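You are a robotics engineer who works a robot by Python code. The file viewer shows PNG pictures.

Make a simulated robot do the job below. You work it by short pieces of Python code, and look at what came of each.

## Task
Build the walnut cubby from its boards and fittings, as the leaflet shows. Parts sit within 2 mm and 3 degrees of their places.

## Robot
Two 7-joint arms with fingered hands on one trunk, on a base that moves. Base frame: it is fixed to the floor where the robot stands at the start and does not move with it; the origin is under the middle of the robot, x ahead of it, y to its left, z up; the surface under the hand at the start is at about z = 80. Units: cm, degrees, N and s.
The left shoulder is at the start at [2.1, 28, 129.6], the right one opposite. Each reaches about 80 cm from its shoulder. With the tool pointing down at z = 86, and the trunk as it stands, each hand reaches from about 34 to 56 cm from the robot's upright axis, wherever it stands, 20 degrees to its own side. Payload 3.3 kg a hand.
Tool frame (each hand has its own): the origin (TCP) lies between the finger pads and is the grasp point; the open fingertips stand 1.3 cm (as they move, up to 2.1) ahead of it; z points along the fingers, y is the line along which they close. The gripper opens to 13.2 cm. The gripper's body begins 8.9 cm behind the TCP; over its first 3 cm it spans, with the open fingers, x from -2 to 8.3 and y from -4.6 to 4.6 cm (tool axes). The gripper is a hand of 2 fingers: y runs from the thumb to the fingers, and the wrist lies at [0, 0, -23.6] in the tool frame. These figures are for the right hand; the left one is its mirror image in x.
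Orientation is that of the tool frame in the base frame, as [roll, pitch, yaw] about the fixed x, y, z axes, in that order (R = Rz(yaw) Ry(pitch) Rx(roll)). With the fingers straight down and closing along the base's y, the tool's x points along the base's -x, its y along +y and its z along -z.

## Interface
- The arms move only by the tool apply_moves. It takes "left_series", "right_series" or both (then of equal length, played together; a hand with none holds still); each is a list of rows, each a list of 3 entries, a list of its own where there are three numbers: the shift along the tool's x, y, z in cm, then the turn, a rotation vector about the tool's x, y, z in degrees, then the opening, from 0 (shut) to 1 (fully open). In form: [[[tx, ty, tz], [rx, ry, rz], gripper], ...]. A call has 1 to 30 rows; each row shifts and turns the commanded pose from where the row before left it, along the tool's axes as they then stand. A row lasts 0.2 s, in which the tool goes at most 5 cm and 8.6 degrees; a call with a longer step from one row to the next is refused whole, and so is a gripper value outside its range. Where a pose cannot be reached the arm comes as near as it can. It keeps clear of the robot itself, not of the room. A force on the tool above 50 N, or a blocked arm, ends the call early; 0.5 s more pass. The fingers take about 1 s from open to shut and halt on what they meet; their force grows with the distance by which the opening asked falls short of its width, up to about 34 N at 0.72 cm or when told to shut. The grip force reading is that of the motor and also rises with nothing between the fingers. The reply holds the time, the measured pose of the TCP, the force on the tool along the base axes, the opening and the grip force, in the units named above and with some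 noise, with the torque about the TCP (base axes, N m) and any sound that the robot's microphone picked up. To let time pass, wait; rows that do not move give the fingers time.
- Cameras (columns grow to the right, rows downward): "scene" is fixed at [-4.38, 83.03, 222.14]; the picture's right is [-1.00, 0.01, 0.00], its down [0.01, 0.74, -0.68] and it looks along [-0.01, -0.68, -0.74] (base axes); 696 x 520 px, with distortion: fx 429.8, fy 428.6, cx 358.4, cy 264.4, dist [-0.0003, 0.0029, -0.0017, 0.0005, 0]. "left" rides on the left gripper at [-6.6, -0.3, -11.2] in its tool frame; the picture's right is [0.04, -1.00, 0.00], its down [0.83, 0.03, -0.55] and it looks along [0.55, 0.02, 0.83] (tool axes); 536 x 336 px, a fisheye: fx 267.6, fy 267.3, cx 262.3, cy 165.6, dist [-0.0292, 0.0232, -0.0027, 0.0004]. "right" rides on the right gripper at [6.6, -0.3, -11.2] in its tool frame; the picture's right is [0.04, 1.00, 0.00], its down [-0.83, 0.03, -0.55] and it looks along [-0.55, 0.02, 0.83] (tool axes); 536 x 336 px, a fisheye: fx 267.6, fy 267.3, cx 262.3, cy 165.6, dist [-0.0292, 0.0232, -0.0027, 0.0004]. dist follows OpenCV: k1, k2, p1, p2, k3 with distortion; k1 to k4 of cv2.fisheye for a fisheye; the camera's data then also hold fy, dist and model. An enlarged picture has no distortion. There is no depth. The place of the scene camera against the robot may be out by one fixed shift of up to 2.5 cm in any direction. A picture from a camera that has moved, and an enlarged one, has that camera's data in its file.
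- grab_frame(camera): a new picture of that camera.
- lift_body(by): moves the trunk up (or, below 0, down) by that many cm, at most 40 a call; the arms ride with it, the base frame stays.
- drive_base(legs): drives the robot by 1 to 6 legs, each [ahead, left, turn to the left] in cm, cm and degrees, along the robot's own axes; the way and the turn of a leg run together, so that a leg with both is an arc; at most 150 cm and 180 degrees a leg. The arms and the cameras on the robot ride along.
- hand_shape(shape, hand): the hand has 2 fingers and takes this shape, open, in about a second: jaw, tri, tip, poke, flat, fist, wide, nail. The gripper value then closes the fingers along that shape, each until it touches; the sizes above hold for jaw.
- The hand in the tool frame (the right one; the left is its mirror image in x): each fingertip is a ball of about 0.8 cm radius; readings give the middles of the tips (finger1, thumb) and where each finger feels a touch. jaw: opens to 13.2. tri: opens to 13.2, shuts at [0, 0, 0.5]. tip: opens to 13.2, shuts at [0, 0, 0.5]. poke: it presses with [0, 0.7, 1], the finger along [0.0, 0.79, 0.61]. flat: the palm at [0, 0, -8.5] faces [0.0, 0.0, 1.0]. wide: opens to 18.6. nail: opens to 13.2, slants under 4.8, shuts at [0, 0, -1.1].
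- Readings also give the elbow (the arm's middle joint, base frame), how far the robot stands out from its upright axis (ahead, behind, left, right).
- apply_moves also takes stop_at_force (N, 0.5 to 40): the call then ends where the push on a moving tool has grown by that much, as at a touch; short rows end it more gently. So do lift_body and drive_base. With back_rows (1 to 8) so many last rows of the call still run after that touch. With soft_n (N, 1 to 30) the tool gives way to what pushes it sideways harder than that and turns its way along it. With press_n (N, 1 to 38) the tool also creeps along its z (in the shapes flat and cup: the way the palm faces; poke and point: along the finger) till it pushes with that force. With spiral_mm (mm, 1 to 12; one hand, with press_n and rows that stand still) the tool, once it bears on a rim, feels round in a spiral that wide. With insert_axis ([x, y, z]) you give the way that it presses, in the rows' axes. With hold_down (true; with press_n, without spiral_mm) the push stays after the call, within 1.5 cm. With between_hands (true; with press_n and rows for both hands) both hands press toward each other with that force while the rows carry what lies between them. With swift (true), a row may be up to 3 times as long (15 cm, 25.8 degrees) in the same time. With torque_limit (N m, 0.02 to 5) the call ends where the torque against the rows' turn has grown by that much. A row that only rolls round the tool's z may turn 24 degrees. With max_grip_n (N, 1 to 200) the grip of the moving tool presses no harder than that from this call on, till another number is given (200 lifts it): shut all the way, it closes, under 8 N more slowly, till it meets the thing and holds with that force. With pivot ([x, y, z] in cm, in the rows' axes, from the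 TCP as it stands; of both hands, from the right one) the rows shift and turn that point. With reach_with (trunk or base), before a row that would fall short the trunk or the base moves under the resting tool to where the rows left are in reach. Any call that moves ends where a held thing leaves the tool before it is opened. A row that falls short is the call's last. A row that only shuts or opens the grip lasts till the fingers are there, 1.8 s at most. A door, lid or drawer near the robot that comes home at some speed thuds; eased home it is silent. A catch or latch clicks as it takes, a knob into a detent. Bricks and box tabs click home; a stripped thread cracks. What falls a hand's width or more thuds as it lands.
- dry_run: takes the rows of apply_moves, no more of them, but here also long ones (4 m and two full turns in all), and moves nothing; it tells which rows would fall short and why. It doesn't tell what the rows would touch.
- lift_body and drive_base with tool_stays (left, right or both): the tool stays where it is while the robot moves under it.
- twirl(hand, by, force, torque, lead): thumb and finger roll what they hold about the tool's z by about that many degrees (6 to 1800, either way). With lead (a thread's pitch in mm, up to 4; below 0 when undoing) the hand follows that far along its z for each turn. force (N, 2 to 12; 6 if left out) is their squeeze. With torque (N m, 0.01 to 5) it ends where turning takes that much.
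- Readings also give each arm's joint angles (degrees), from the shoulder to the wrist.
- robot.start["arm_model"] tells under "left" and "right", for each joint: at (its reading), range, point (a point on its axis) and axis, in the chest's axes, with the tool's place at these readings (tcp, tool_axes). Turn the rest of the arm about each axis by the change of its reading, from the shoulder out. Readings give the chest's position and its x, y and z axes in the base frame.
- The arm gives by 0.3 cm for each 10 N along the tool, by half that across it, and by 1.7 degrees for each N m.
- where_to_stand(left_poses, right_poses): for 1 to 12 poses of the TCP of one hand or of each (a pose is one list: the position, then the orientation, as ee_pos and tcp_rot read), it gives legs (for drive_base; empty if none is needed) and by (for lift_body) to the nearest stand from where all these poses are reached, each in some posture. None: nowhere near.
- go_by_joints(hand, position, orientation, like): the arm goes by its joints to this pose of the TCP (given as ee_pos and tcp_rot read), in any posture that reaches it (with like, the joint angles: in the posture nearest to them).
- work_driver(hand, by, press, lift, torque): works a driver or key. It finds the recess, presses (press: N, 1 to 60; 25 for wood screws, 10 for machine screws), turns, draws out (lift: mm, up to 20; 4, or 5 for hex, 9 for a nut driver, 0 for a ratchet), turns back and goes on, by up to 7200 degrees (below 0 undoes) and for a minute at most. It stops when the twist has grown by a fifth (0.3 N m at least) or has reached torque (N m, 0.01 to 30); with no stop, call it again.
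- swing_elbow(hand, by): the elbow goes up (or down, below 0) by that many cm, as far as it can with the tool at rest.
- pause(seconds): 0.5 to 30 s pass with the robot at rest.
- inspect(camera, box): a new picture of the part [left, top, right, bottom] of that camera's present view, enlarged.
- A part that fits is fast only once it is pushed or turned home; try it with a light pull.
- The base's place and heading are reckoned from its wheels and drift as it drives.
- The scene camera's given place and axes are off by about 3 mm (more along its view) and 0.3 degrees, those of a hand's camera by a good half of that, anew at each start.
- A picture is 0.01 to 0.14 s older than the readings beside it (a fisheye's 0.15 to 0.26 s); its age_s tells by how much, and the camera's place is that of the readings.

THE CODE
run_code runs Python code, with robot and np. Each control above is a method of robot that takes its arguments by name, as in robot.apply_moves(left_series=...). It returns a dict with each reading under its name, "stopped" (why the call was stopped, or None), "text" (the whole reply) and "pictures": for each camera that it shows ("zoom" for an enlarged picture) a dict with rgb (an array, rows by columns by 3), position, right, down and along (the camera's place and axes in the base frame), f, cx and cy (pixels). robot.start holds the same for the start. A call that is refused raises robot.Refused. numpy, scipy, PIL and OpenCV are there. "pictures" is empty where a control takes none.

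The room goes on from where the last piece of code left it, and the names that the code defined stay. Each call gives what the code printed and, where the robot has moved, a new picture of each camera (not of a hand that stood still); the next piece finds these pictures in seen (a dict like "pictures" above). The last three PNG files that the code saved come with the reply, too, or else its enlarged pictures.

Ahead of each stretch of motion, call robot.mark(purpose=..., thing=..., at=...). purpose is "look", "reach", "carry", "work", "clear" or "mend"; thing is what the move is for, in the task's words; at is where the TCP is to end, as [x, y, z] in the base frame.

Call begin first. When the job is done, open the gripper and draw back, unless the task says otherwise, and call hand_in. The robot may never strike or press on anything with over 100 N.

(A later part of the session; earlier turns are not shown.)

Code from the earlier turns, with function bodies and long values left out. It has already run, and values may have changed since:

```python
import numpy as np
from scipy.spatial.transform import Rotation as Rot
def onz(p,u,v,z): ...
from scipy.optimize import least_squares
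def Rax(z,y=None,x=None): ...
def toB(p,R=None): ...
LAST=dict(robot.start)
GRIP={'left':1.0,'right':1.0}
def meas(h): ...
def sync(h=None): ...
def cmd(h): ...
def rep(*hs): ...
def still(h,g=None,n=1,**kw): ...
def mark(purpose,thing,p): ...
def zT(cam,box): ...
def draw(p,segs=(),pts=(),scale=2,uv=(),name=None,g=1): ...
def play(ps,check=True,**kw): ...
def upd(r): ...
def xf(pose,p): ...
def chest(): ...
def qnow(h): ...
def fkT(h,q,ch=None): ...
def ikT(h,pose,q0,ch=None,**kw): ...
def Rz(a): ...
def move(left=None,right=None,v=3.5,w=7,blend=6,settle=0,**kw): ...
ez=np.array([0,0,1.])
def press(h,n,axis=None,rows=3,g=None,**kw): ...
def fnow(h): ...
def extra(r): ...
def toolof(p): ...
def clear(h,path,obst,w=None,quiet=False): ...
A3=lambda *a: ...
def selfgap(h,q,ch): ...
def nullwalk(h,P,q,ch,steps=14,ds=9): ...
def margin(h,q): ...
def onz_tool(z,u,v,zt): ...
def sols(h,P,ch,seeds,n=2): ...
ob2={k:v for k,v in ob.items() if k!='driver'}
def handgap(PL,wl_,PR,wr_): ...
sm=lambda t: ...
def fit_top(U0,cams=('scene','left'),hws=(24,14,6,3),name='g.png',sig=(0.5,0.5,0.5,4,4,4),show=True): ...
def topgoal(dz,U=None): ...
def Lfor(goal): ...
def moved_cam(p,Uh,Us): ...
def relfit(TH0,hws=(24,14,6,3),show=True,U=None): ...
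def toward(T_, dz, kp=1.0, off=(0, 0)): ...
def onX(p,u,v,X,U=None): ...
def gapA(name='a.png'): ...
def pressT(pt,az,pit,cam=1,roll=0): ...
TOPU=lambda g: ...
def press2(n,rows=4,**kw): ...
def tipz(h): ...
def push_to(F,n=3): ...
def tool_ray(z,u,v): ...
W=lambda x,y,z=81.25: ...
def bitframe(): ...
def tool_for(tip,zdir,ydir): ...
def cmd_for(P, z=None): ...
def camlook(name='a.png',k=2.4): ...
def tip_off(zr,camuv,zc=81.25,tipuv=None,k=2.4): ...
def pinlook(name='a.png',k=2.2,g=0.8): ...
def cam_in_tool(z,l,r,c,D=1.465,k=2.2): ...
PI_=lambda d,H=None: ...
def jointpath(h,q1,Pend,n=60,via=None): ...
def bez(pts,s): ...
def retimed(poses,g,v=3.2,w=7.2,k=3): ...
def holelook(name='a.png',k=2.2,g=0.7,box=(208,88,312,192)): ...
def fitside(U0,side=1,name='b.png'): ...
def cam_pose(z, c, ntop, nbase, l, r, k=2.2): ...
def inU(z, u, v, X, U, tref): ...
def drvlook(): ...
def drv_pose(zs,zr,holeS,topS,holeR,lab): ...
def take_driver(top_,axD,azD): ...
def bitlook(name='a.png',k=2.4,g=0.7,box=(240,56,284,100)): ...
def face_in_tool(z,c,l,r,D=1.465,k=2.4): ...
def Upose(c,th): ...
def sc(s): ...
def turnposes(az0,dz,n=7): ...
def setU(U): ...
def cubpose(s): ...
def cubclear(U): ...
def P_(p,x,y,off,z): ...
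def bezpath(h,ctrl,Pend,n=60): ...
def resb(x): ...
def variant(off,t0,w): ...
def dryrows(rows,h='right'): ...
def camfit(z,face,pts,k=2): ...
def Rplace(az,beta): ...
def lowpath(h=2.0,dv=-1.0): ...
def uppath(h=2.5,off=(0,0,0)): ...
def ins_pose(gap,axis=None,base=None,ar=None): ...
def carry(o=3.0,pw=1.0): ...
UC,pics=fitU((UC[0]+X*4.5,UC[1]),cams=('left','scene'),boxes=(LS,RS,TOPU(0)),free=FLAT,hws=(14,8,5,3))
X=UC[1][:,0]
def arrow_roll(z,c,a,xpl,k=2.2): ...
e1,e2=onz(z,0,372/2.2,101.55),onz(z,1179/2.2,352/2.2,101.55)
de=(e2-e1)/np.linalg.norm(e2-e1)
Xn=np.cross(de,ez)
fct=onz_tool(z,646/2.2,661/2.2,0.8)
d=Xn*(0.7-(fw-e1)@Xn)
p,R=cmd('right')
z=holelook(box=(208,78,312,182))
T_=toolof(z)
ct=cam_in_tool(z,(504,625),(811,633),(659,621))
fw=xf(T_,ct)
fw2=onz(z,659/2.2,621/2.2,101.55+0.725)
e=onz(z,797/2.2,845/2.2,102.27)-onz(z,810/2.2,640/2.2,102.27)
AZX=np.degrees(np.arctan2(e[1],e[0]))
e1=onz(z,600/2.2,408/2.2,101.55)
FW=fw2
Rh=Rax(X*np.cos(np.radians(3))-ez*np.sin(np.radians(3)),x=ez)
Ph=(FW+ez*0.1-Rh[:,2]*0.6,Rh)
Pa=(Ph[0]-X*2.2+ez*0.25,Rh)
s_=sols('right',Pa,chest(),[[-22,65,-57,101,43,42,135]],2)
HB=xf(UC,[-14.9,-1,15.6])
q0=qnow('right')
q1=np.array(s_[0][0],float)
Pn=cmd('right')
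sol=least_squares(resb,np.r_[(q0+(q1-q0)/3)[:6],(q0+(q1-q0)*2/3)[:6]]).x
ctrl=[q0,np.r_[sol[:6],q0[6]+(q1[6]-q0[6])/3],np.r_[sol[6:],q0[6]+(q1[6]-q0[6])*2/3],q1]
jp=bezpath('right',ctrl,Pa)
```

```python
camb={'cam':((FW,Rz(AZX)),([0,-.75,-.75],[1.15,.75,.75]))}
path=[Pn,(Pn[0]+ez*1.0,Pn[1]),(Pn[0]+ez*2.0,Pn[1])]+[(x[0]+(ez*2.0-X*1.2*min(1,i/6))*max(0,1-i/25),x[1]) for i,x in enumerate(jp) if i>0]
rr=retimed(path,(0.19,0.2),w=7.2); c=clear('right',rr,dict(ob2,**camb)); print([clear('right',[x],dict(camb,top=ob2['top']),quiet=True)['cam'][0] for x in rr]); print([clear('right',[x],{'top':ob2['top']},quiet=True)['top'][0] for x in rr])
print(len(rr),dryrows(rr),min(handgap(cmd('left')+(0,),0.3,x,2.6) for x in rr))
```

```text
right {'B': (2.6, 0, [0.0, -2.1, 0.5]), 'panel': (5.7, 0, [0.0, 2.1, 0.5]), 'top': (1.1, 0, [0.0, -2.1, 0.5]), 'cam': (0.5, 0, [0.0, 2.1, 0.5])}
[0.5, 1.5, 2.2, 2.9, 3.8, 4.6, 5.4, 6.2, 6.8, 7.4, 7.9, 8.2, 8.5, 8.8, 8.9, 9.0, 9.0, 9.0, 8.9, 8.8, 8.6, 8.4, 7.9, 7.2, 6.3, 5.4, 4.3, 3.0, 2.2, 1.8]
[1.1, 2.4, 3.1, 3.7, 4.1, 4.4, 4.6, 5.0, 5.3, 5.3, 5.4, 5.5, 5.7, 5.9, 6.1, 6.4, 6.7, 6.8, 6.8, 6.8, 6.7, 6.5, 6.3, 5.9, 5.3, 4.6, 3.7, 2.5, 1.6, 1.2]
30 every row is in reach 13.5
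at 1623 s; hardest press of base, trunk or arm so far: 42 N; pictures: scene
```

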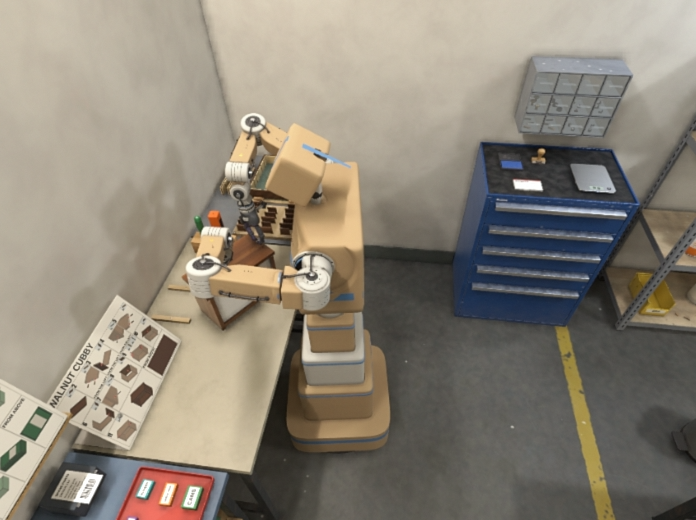

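```python
mark('reach','cam lock',Ph[0]); r=play({'right':rr[:25]}); rep('right')
pl,Rl=cmd('left'); n_=len(rr)-25+2
r=play({'right':rr[25:]+[rr[-1]]*2,'left':[(pl-ez*0.7*(i+1)/n_,Rl,GRIP['left']) for i in range(n_)]}); rep('right')
mark('work','cubby',pl-ez*1.0); r=press('left',22,axis=(0,0,-1),rows=5,hold_down=True); rep('left')
z=holelook(box=(208,88,312,192))
```

```text
>> hardest press of base, trunk or arm so far: 42 N
R p [ 39.92 -43.09 103.64] z [0.443, 0.825, -0.351] y [0.885, -0.34, 0.319] | lag [-0.09  0.04 -0.07] [-0.2  0.1 -0.2] | F [-0.4 -0.9 -0.8] M [0. 0. 0.] open 2.45 grip 0.1 q [ 116  125 -146  125  -28   26  106]
t 1628.5 stand [  9.68 -17.07   8.98 133.05] stopped None
Traceback (most recent call last):
  File "code685", line 3, in <module>
    r=play({'right':rr[25:]+[rr[-1]]*2,'left':[(pl-ez*0.7*(i+1)/n_,Rl,GRIP['left']) for i in range(n_)]}); rep('right')
  File "code31", line 8, in play
    if 'every row is in reach' not in t: raise RuntimeError('dry(%d): '%N+t)
                                         ^^^^^^^^^^^^^^^^^^^^^^^^^^^^^^^^^^^
RuntimeError: dry(7): right hand would fall short: row 3, 4, 5 (row 3: joint 2, 3 at its end (1 is at the shoulder); short by 1.7 cm and 7.0 degrees; another posture of the arm reaches the last pose; with reach_with the robot looks for a place from which the rows are in reach)
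left fingertips at the last pose, as now bent (base frame): [[48.5, -25.7, 102.9], [50.0, -24.4, 102.9]]
right fingertips at the last pose, as now bent (base frame): [[36.7, -43.3, 102.6], [33.5, -40.6, 102.6]]
at 1629 s; hardest press of base, trunk or arm so far: 42 N; pictures: scene, right
```

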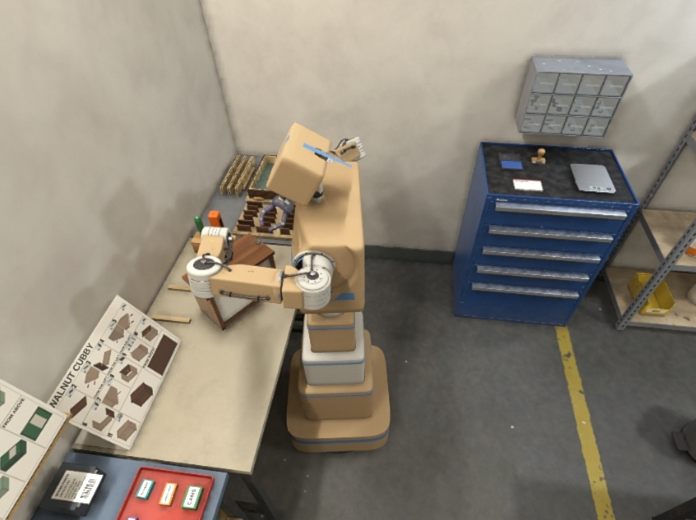

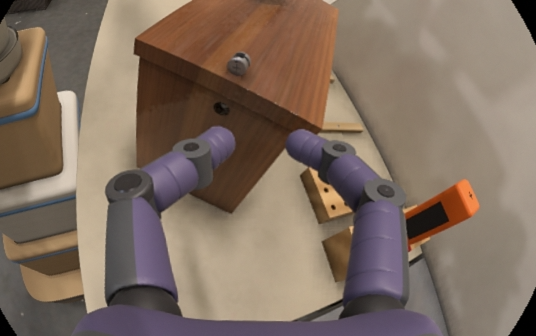

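```python
print(LAST['right_elbow'])
Pn=meas('right'); L_=nullwalk('right',Pn,qnow('right'),chest())
L_=sorted(L_,key=lambda q:q[4])
for q in L_[::2]: print(np.round(q).astype(int),fkT('right',q)[1][3].round(1),round(margin('right',q)),round(selfgap('right',q,chest()),1))
```

```text
[-1.39, -70.95, 124.2]
[ 142  146 -137  122  -69   22  100] [  6.1 -63.8 113.9] 1 17.4
[ 134  139 -141  123  -56   24  102] [  5.7 -66.4 117.3] 6 17.4
[ 126  132 -145  123  -42   26  104] [  6.1 -68.7 120.7] 2 17.4
[ 116  125 -146  125  -28   26  106] [  7.1 -70.5 124.2] 0 16.9
at 1629 s; hardest press of base, trunk or arm so far: 42 N; pictures: none, as the robot has not moved
```

```python
for back in(0,3,6):
    Pb=(Pa[0]-X*back+ez*0.5,Pa[1])
    for seed in([15,76,-102,116,55,28,131],[-22,65,-57,101,43,42,135]):
        q1,e,m_=ikT('right',Pb,np.array(seed,float),None,iters=40)
        jp=bezpath('right',[qnow('right'),q1],Pb,n=20); c=clear('right',[x[:2]+(0.2,) for x in jp],dict(ob2,**camb),quiet=True)
        print(back,q1.round(),round(m_),{k:v[:2] for k,v in c.items() if v[0]<5},[x[0].round(0).tolist() for x in jp[4:20:4]])
```

```text
0 [ -5.  77. -77. 118.  48.  29. 130.] 26 {'B': (3.1, 18), 'top': (1.2, 18), 'cam': (1.6, 19)} [[41.0, -47.0, 103.0], [42.0, -47.0, 103.0], [42.0, -43.0, 103.0], [41.0, -39.0, 103.0]]
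0 [-17.  77. -63. 118.  43.  29. 129.] 26 {'B': (2.9, 18), 'top': (1.0, 18), 'cam': (1.0, 18)} [[41.0, -48.0, 103.0], [42.0, -47.0, 103.0], [41.0, -42.0, 103.0], [40.0, -38.0, 103.0]]
3 [-10.  80. -78. 116.  53.  34. 132.] 28 {'B': (4.9, 17), 'top': (3.2, 17), 'cam': (4.0, 18)} [[41.0, -48.0, 103.0], [41.0, -48.0, 103.0], [41.0, -44.0, 103.0], [40.0, -41.0, 103.0]]
3 [-20.  79. -66. 116.  50.  34. 131.] 28 {'B': (4.6, 17), 'top': (2.9, 17), 'cam': (3.5, 17)} [[40.0, -48.0, 103.0], [41.0, -48.0, 103.0], [41.0, -44.0, 103.0], [40.0, -40.0, 103.0]]
6 [-15.  81. -78. 113.  59.  38. 135.] 25 {} [[40.0, -48.0, 103.0], [41.0, -49.0, 103.0], [40.0, -46.0, 103.0], [39.0, -43.0, 103.0]]
6 [-23.  81. -68. 114.  57.  39. 134.] 27 {} [[40.0, -49.0, 103.0], [41.0, -49.0, 104.0], [40.0, -45.0, 103.0], [39.0, -42.0, 103.0]]
at 1629 s; hardest press of base, trunk or arm so far: 42 N; pictures: none, as the robot has not moved
```

```python
Pb=(Pa[0]-X*3+ez*0.4,Pa[1]); pb,Rb=toB(*Pb)
mark('reach','cam lock',Pb[0])
r=upd(robot.go_by_joints(hand='right',position=[float(x) for x in pb],orientation=[float(x) for x in Rot.from_matrix(Rb).as_euler('xyz',degrees=True)],like=[-15,80,-72,116,52,34,131])); extra(r); sync('right'); rep('right')
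pl,Rl=cmd('left')
r=move(right=[Pa+(0.2,)],left=[(pl-ez*0.7,Rl)],v=1.2); rep('right')
mark('work','cubby',pl-ez*1.0); r=press('left',22,axis=(0,0,-1),rows=5,hold_down=True); rep('left')
z=holelook(box=(208,88,312,192))
```

```text
>> hardest press of base, trunk or arm so far: 42 N
R p [ 37.95 -40.08 103.01] z [0.573, 0.818, -0.047] y [0.819, -0.574, -0.002] | lag [0. 0. 0.] [0. 0. 0.] | F [ 0.1 -0.2  0.1] M [ 0.01  0.01 -0.01] open 2.45 grip 0.0 q [-16  80 -72 117  52  34 131]
t 1632.5 stand [  9.68 -17.07   8.98 133.02] stopped None
>> hardest press of base, trunk or arm so far: 42 N
R p [ 39.75 -37.7  102.66] z [0.57, 0.82, -0.054] y [0.821, -0.571, 0.001] | lag [ 0.06 -0.07  0.  ] [-0.1  0.   0.2] | F [ 0.3 -0.9  0. ] M [-0.01  0.01 -0.02] open 2.51 grip 0.0 q [-12  77 -70 118  45  29 128]
t 1633.8 stand [  9.68 -17.07   8.98 133.02] stopped None
>> hardest press of base, trunk or arm so far: 42 N
pressed [ 0.14  0.14 -0.42] mean [-0.98, 1.73, 15.46]
L p [ 51.63 -18.31 103.05] z [0.396, -0.357, -0.846] y [-0.679, -0.734, -0.009] | lag [0. 0. 0.] [0. 0. 0.] | F [-2.2  3.2 24.1] M [ 0.06 -0.08  0.05] open 0.5 grip 0.0 q [  93   -2 -103   91  -52  -18   38]
t 1635.0 stand [  9.67 -17.07   8.98 132.95] stopped None
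at 1635 s; hardest press of base, trunk or arm so far: 42 N; pictures: scene, right, left, a.png
```

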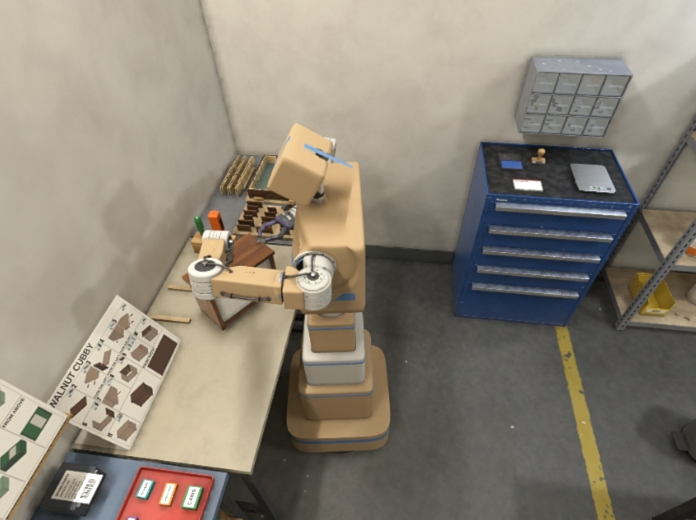

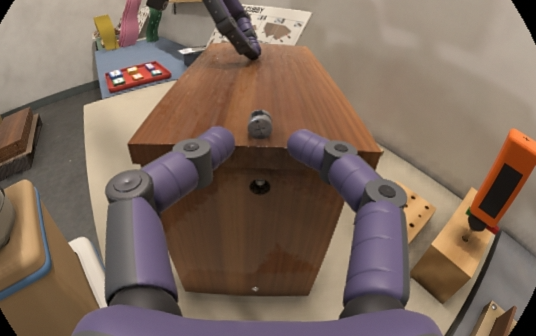

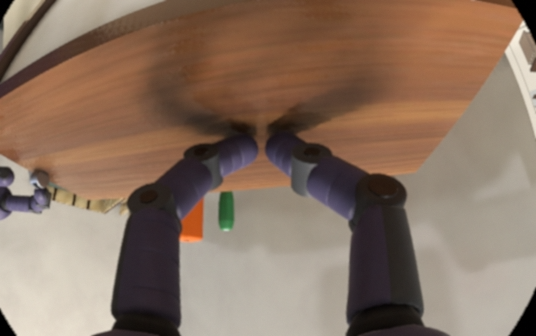

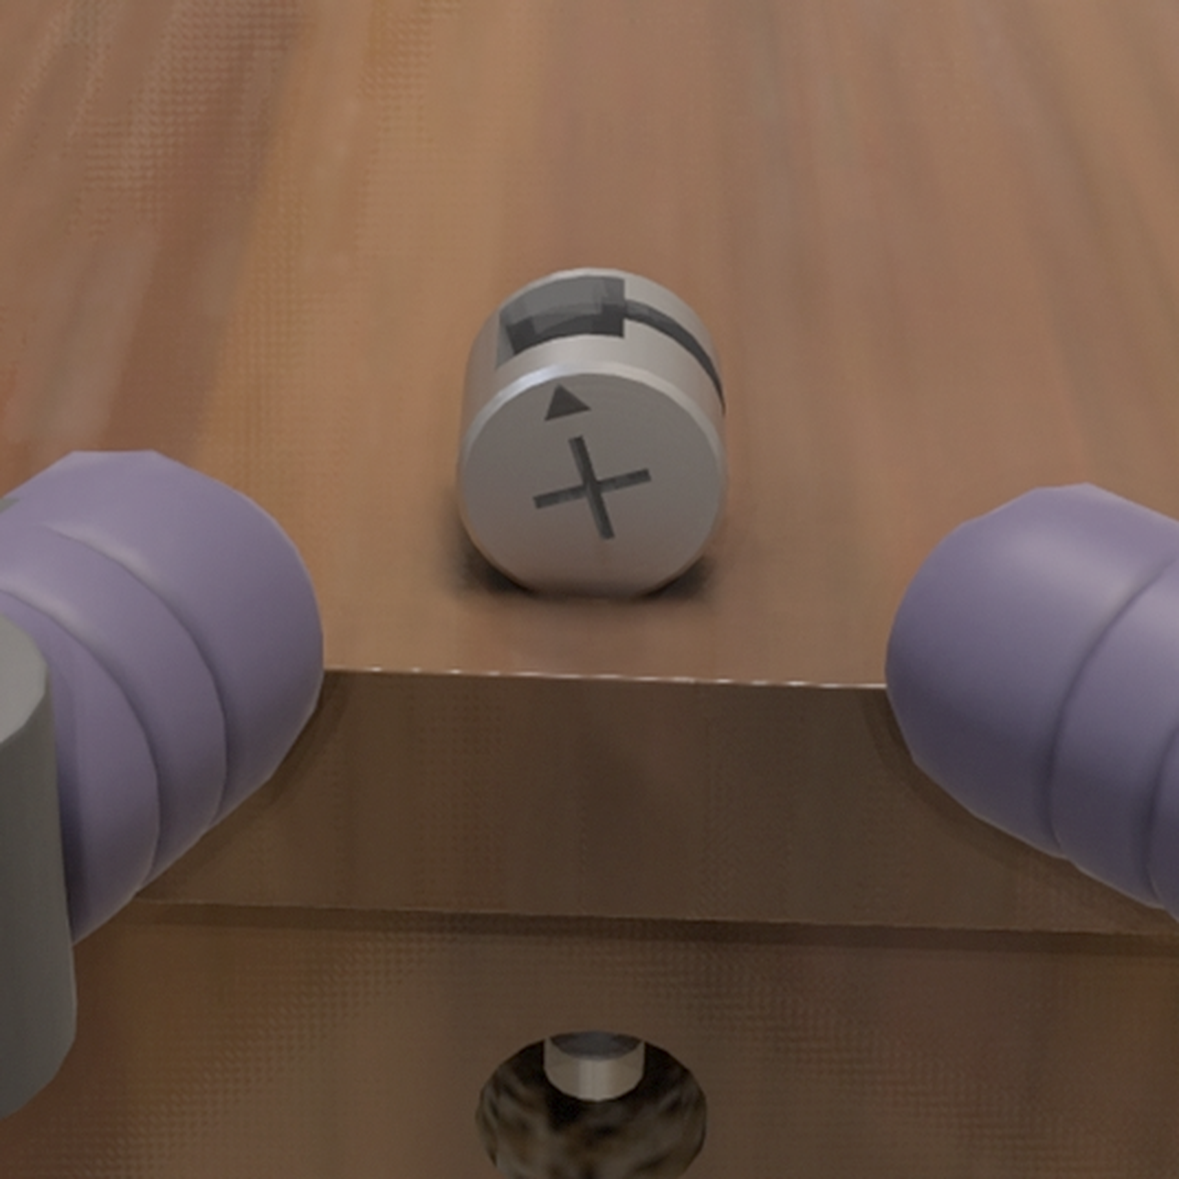

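```python
T_=toolof(z); ct=cam_in_tool(z,(458,481),(727,487),(592,488)); print(ct,xf(T_,ct),(xf(T_,ct)-UC[0])@UC[1])
hc=onX(z,592/2.2,1118/2.2,-14.9); ed=onX(z,600/2.2,678/2.2,-16); fcx=onX(z,592/2.2,488/2.2,((xf(T_,ct)-UC[0])@UC[1])[0]); print('hole',hc,'edge',ed,'hole width',np.linalg.norm(onX(z,476/2.2,1116/2.2,-14.9)-onX(z,707/2.2,1122/2.2,-14.9)))
p,R=cmd('right'); d=R@(ct-A3(-0.22,0.03,0.85)); print(d)
mark('reach','cam lock',p+d)
r=move(right=[(p+d*0.5+ez*d[2]*0.3,R),(p+d,R)],v=0.45,blend=0.5,settle=3); rep('right'); print(LAST['right_fingertips'],LAST.get('right_touch'))
z=holelook(box=(218,98,302,182))
```

```text
[-0.35 -0.1   2.95] [ 41.43 -34.89 102.14] [-14.97  -0.7   20.09]
hole [-14.9   -0.87  15.47] edge [-16.    -0.78  19.53] hole width 1.4809214068927548
[ 1.1   1.79 -0.24]
>> hardest press of base, trunk or arm so far: 42 N
R p [ 40.87 -35.85 102.54] z [0.57, 0.82, -0.056] y [0.821, -0.571, 0.002] | lag [ 0.08 -0.01  0.13] [-0.2  0.   0.2] | F [ 0.2  0.6 -0.5] M [ 0.01  0.   -0.03] open 2.51 grip 0.0 q [ -9  74 -69 118  41  26 127]
t 1637.1 stand [  9.68 -17.07   8.98 132.94] stopped None
[[0.02, 2.15, 0.62], [0.0, -2.05, 0.44]] None
at 1637 s; hardest press of base, trunk or arm so far: 42 N; pictures: scene, right, a.png
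```

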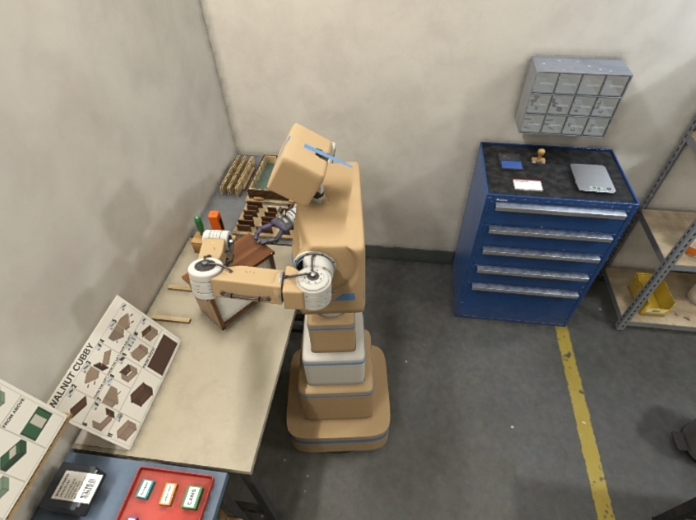

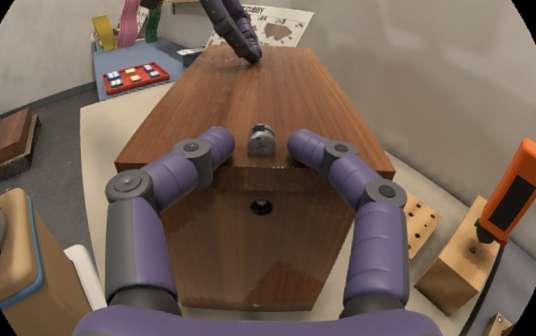

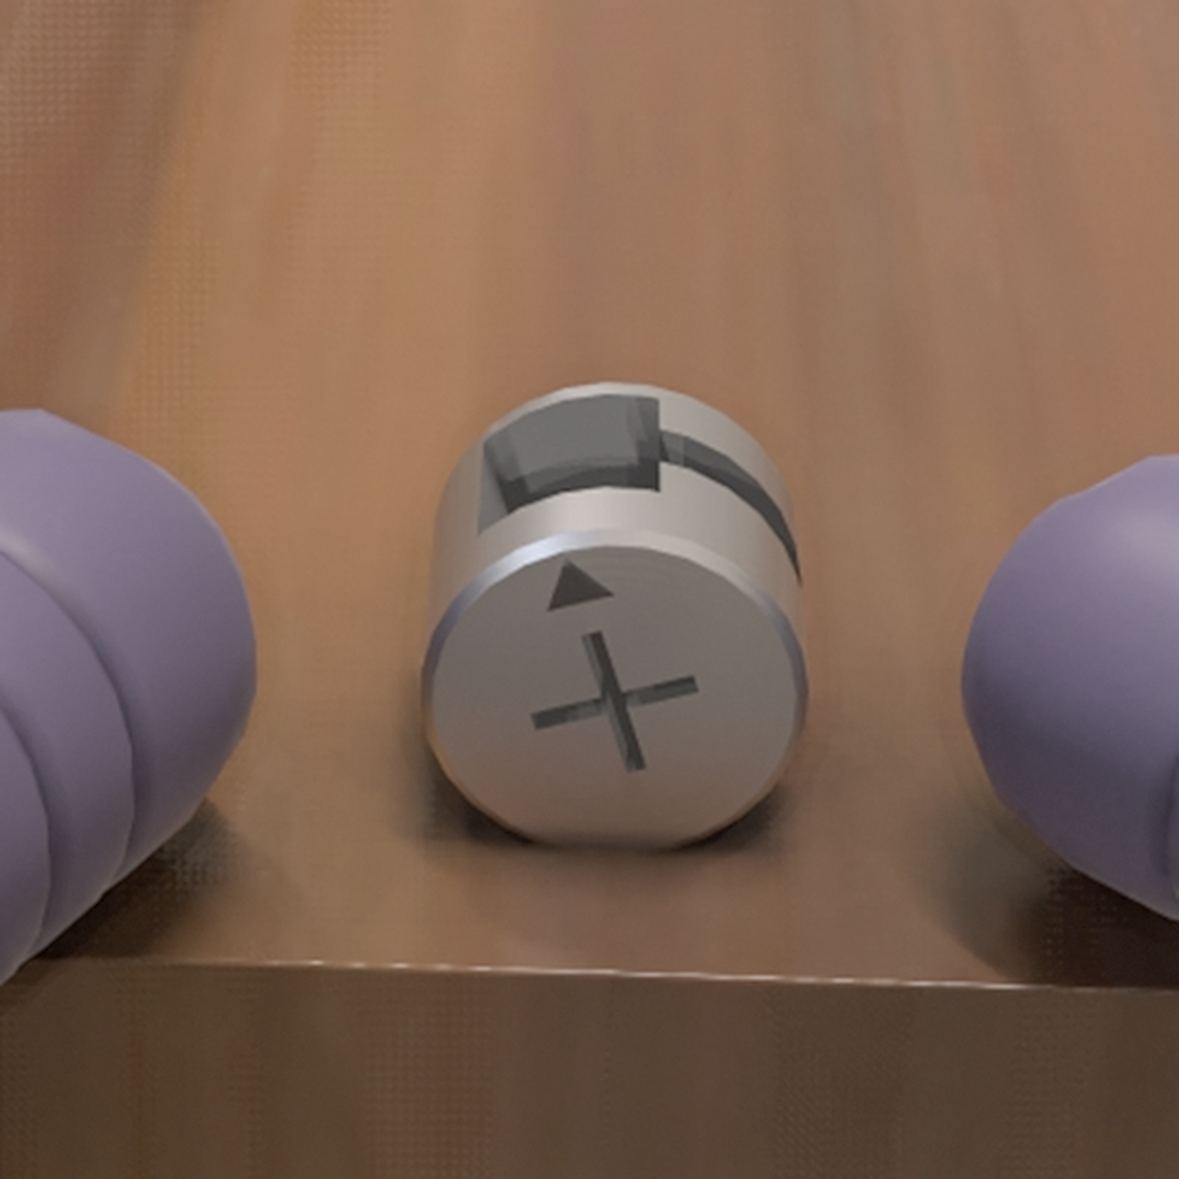

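```python
ct=cam_in_tool(z,(421,690),(808,697),(613,702)); print(ct,'finger mid',onz_tool(z,609/2.2,668/2.2,0.5))
for i in range(2):
    zz=zT('right',[240,122,282,164]); g_=zz['rgb'].astype(float); print(g_.shape)
draw(zz,scale=2.4,name='a.png',g=0.7)
```

```text
[-0.24 -0.02  0.61] finger mid [-0.03 -0.04  0.5 ]
(536, 536, 3)
(536, 536, 3)
at 1637 s; hardest press of base, trunk or arm so far: 42 N; pictures: a.png
```

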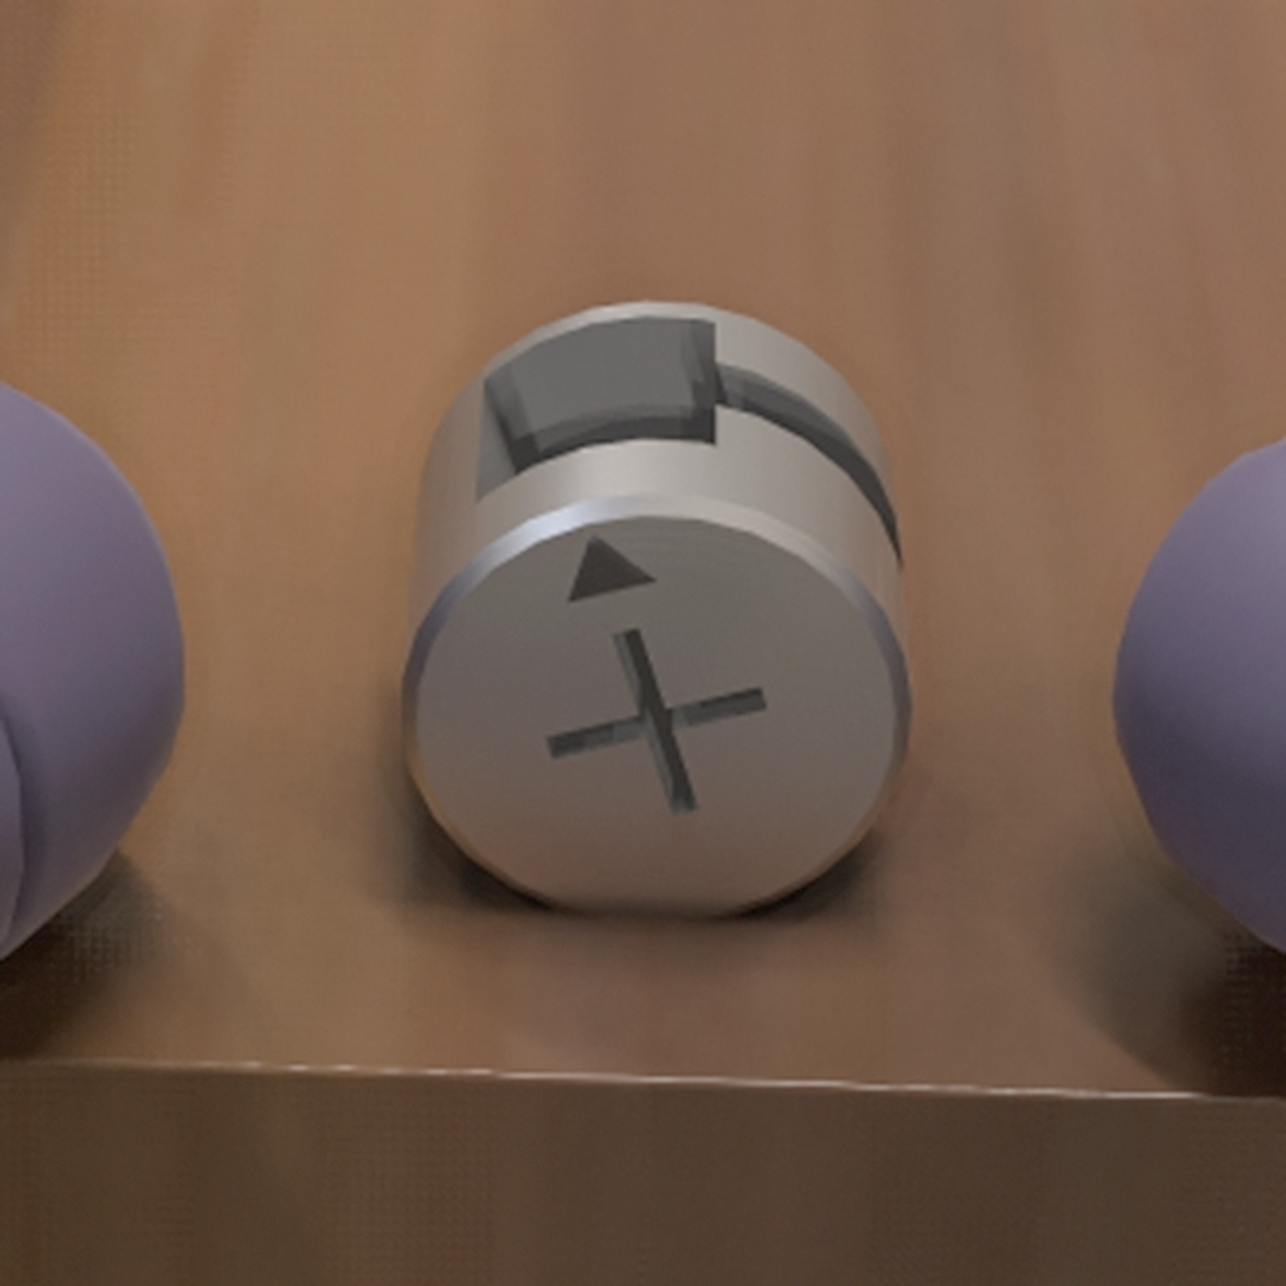

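```python
print(cam_in_tool(zz,(402,700),(911,710),(656,722),k=2.4), cam_pose(zz,(656,722),(658,495),(660,302),(549,748),(765,697),k=2.4))
p,R=cmd('right'); p=p-ez*0.13
r=play({'right':[(p,R,0.2)]*3},check=False); print(LAST.get('right_touch'),fnow('right'))
z=holelook('b.png',box=(218,98,302,182))
```

```text
face [-0.2  -0.02  0.56] rim [ 0.7  -0.02  0.05] axis [0.1 0.  1. ]
[-0.26 -0.01  0.66] (array([-0.2 , -0.02,  0.56]), array([0.1 , 0.  , 0.99]))
>> hardest press of base, trunk or arm so far: 42 N
[None, [-0.72, -2.15, 0.36]] [0.88 0.21 0.6 ]
at 1638 s; hardest press of base, trunk or arm so far: 42 N; pictures: scene, b.png
```

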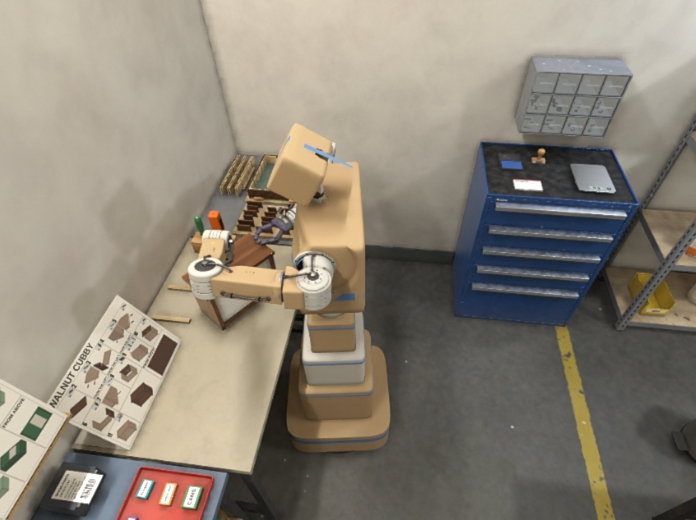

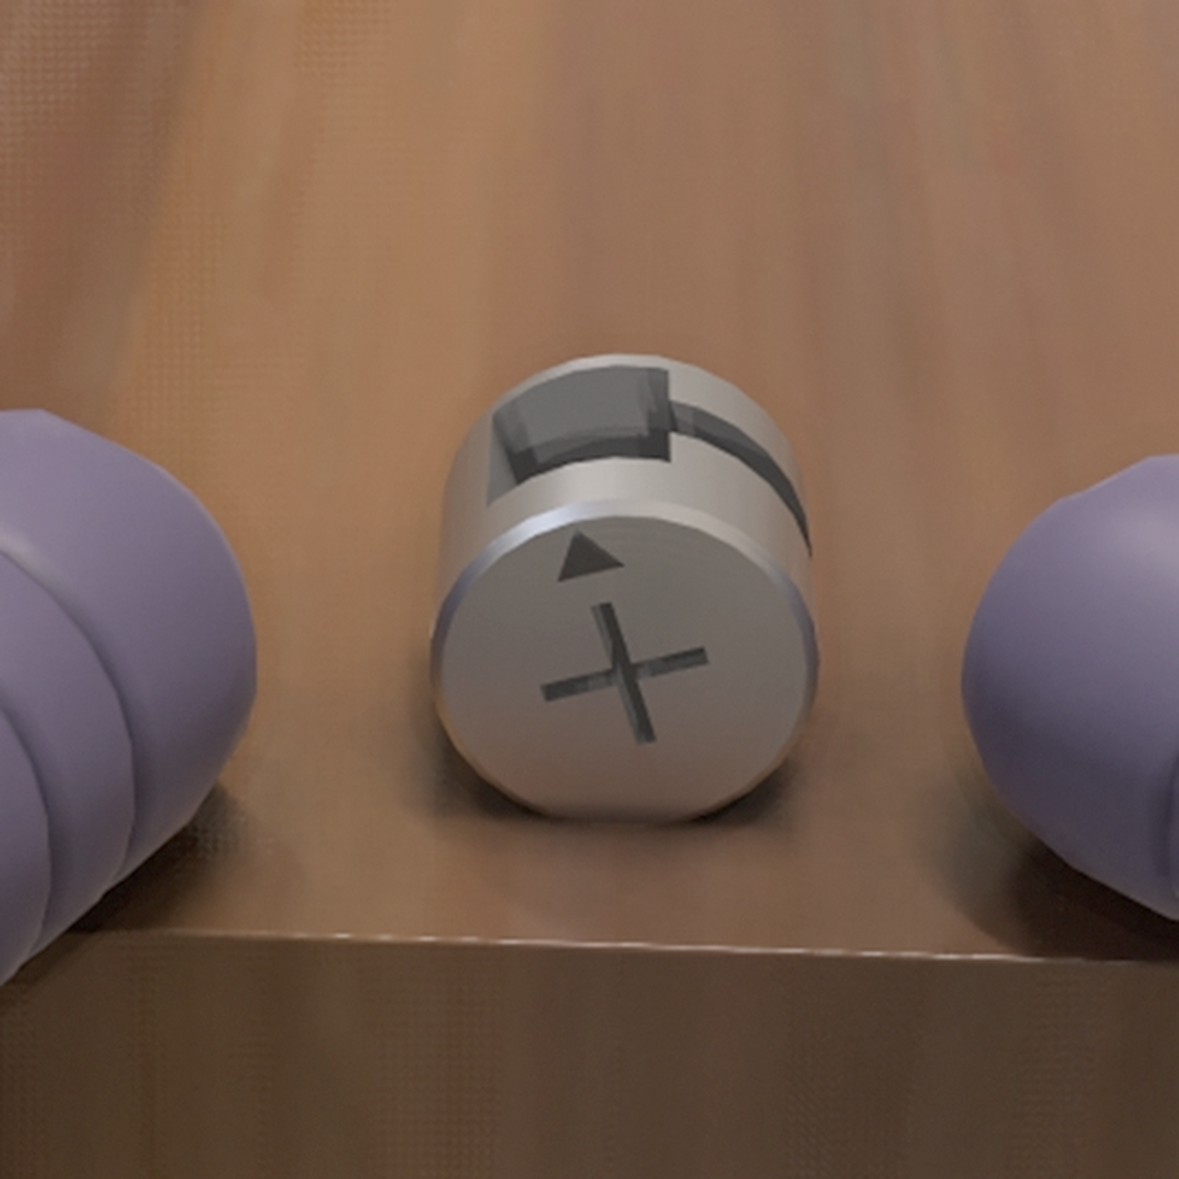

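```python
p,R=cmd('right'); p=p+X*0.13+ez*0.02
r=play({'right':[(p,R,0.2)]*2},check=False)
r=still('right',0,2,max_grip_n=4); rep('right'); print(LAST['right_fingertips'],LAST.get('right_touch'))
z=holelook(box=(218,98,302,182))
```

```text
>> hardest press of base, trunk or arm so far: 42 N
>> hardest press of base, trunk or arm so far: 42 N
R p [ 40.75 -35.61 102.39] z [0.573, 0.818, -0.056] y [0.819, -0.574, 0.002] | lag [-0.11  0.12  0.09] [-0.2  0.   0. ] | F [-0.   0.1 -0.2] M [-0.    0.03 -0.01] open 0.61 grip 3.9 q [ -9  74 -69 118  41  26 127]
t 1639.4 stand [  9.68 -17.07   8.98 132.94] stopped None
[[-0.08, 1.36, 0.69], [0.03, -1.49, 0.56]] [[0.0, 0.67, 0.68], [-0.27, -0.89, 0.6]]
at 1639 s; hardest press of base, trunk or arm so far: 42 N; pictures: scene, right, a.png
```

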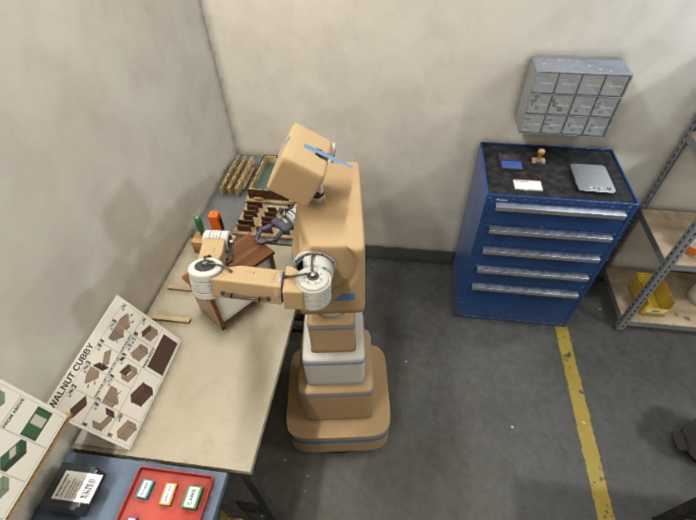

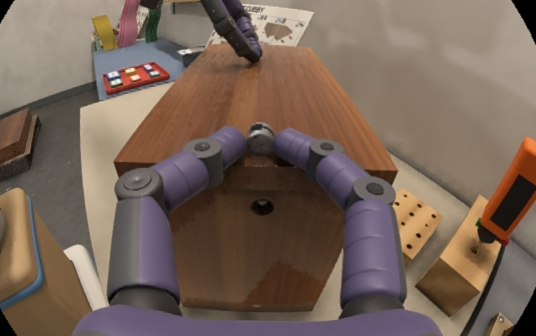

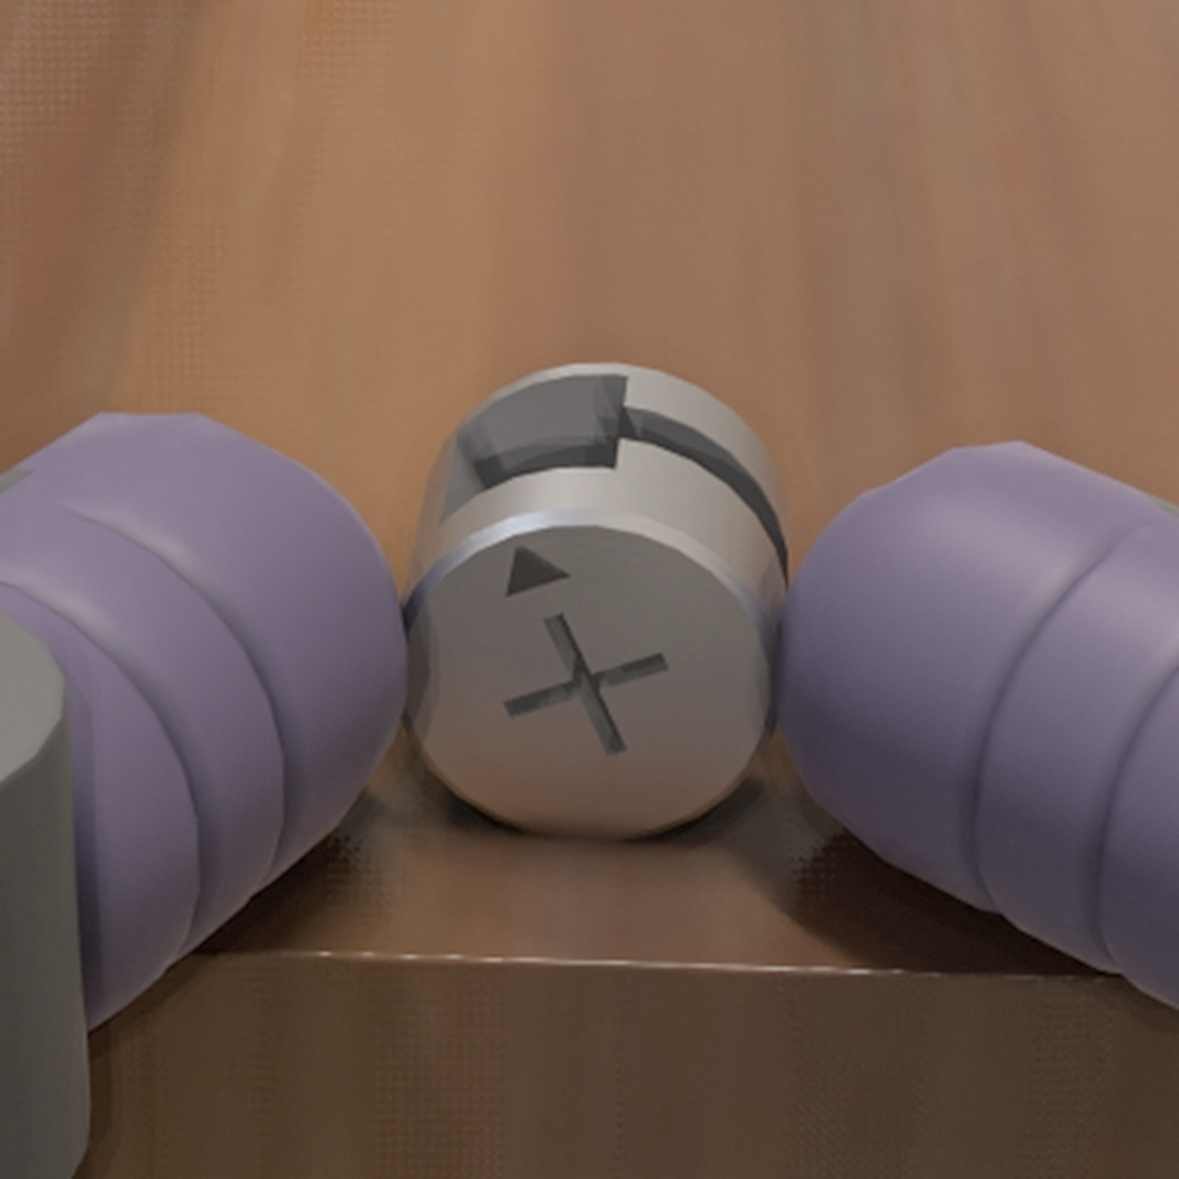

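```python
r=still('right',0,2); rep('right'); print(LAST['right_fingertips'],LAST.get('right_touch'))
z=holelook(box=(218,98,302,182))
```

```text
>> hardest press of base, trunk or arm so far: 42 N
R p [ 40.75 -35.59 102.39] z [0.569, 0.821, -0.056] y [0.822, -0.569, 0.002] | lag [-0.11  0.14  0.09] [-0.2  0.   0.3] | F [-0.7  0.8  0.3] M [ 0.01 -0.02 -0.01] open 0.84 grip 2.3 q [ -9  74 -69 118  41  26 127]
t 1640.3 stand [  9.68 -17.07   8.98 132.94] stopped None
[[-0.02, 1.25, 0.65], [-0.01, -1.47, 0.46]] [[0.03, 0.56, 0.57], [-0.2, -0.9, 0.64]]
at 1640 s; hardest press of base, trunk or arm so far: 42 N; pictures: scene, left, a.png
```

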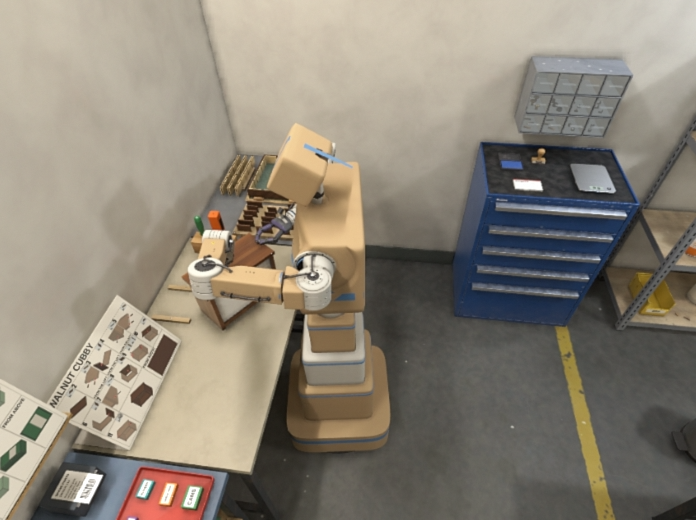

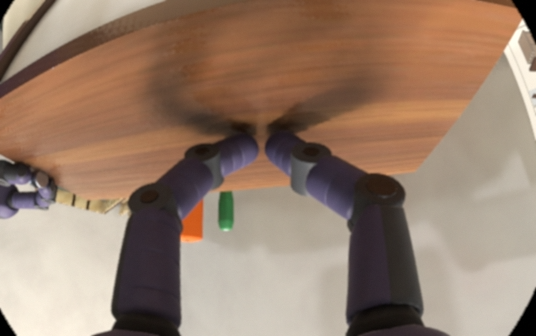

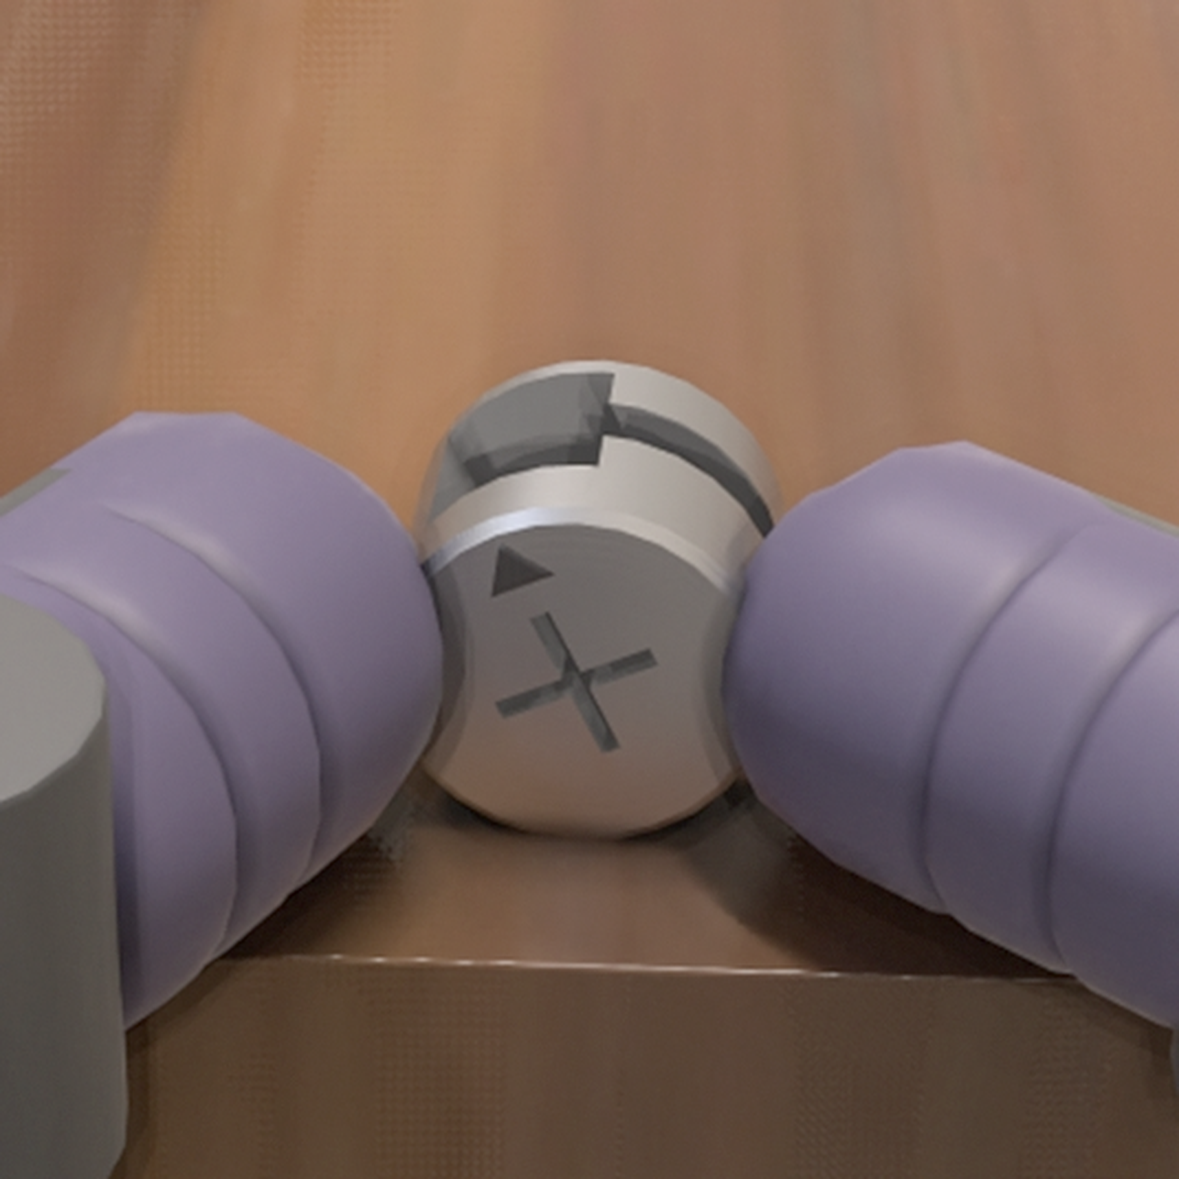

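```python
p,R=cmd('right'); R2=R@Rz(1.2); p2=p-X*0.13+ez*0.03+R[:,1]*0.06
r=play({'right':[(p,R,0.16),(p2,R2,0.16),(p2,R2,0.16),(p2,R2,0.16)]},check=False); print(LAST.get('right_touch'))
z=holelook(box=(218,98,302,182))
```

```text
>> hardest press of base, trunk or arm so far: 42 N
[[-0.78, 1.69, 0.3], None]
at 1642 s; hardest press of base, trunk or arm so far: 42 N; pictures: scene, right, a.png
```

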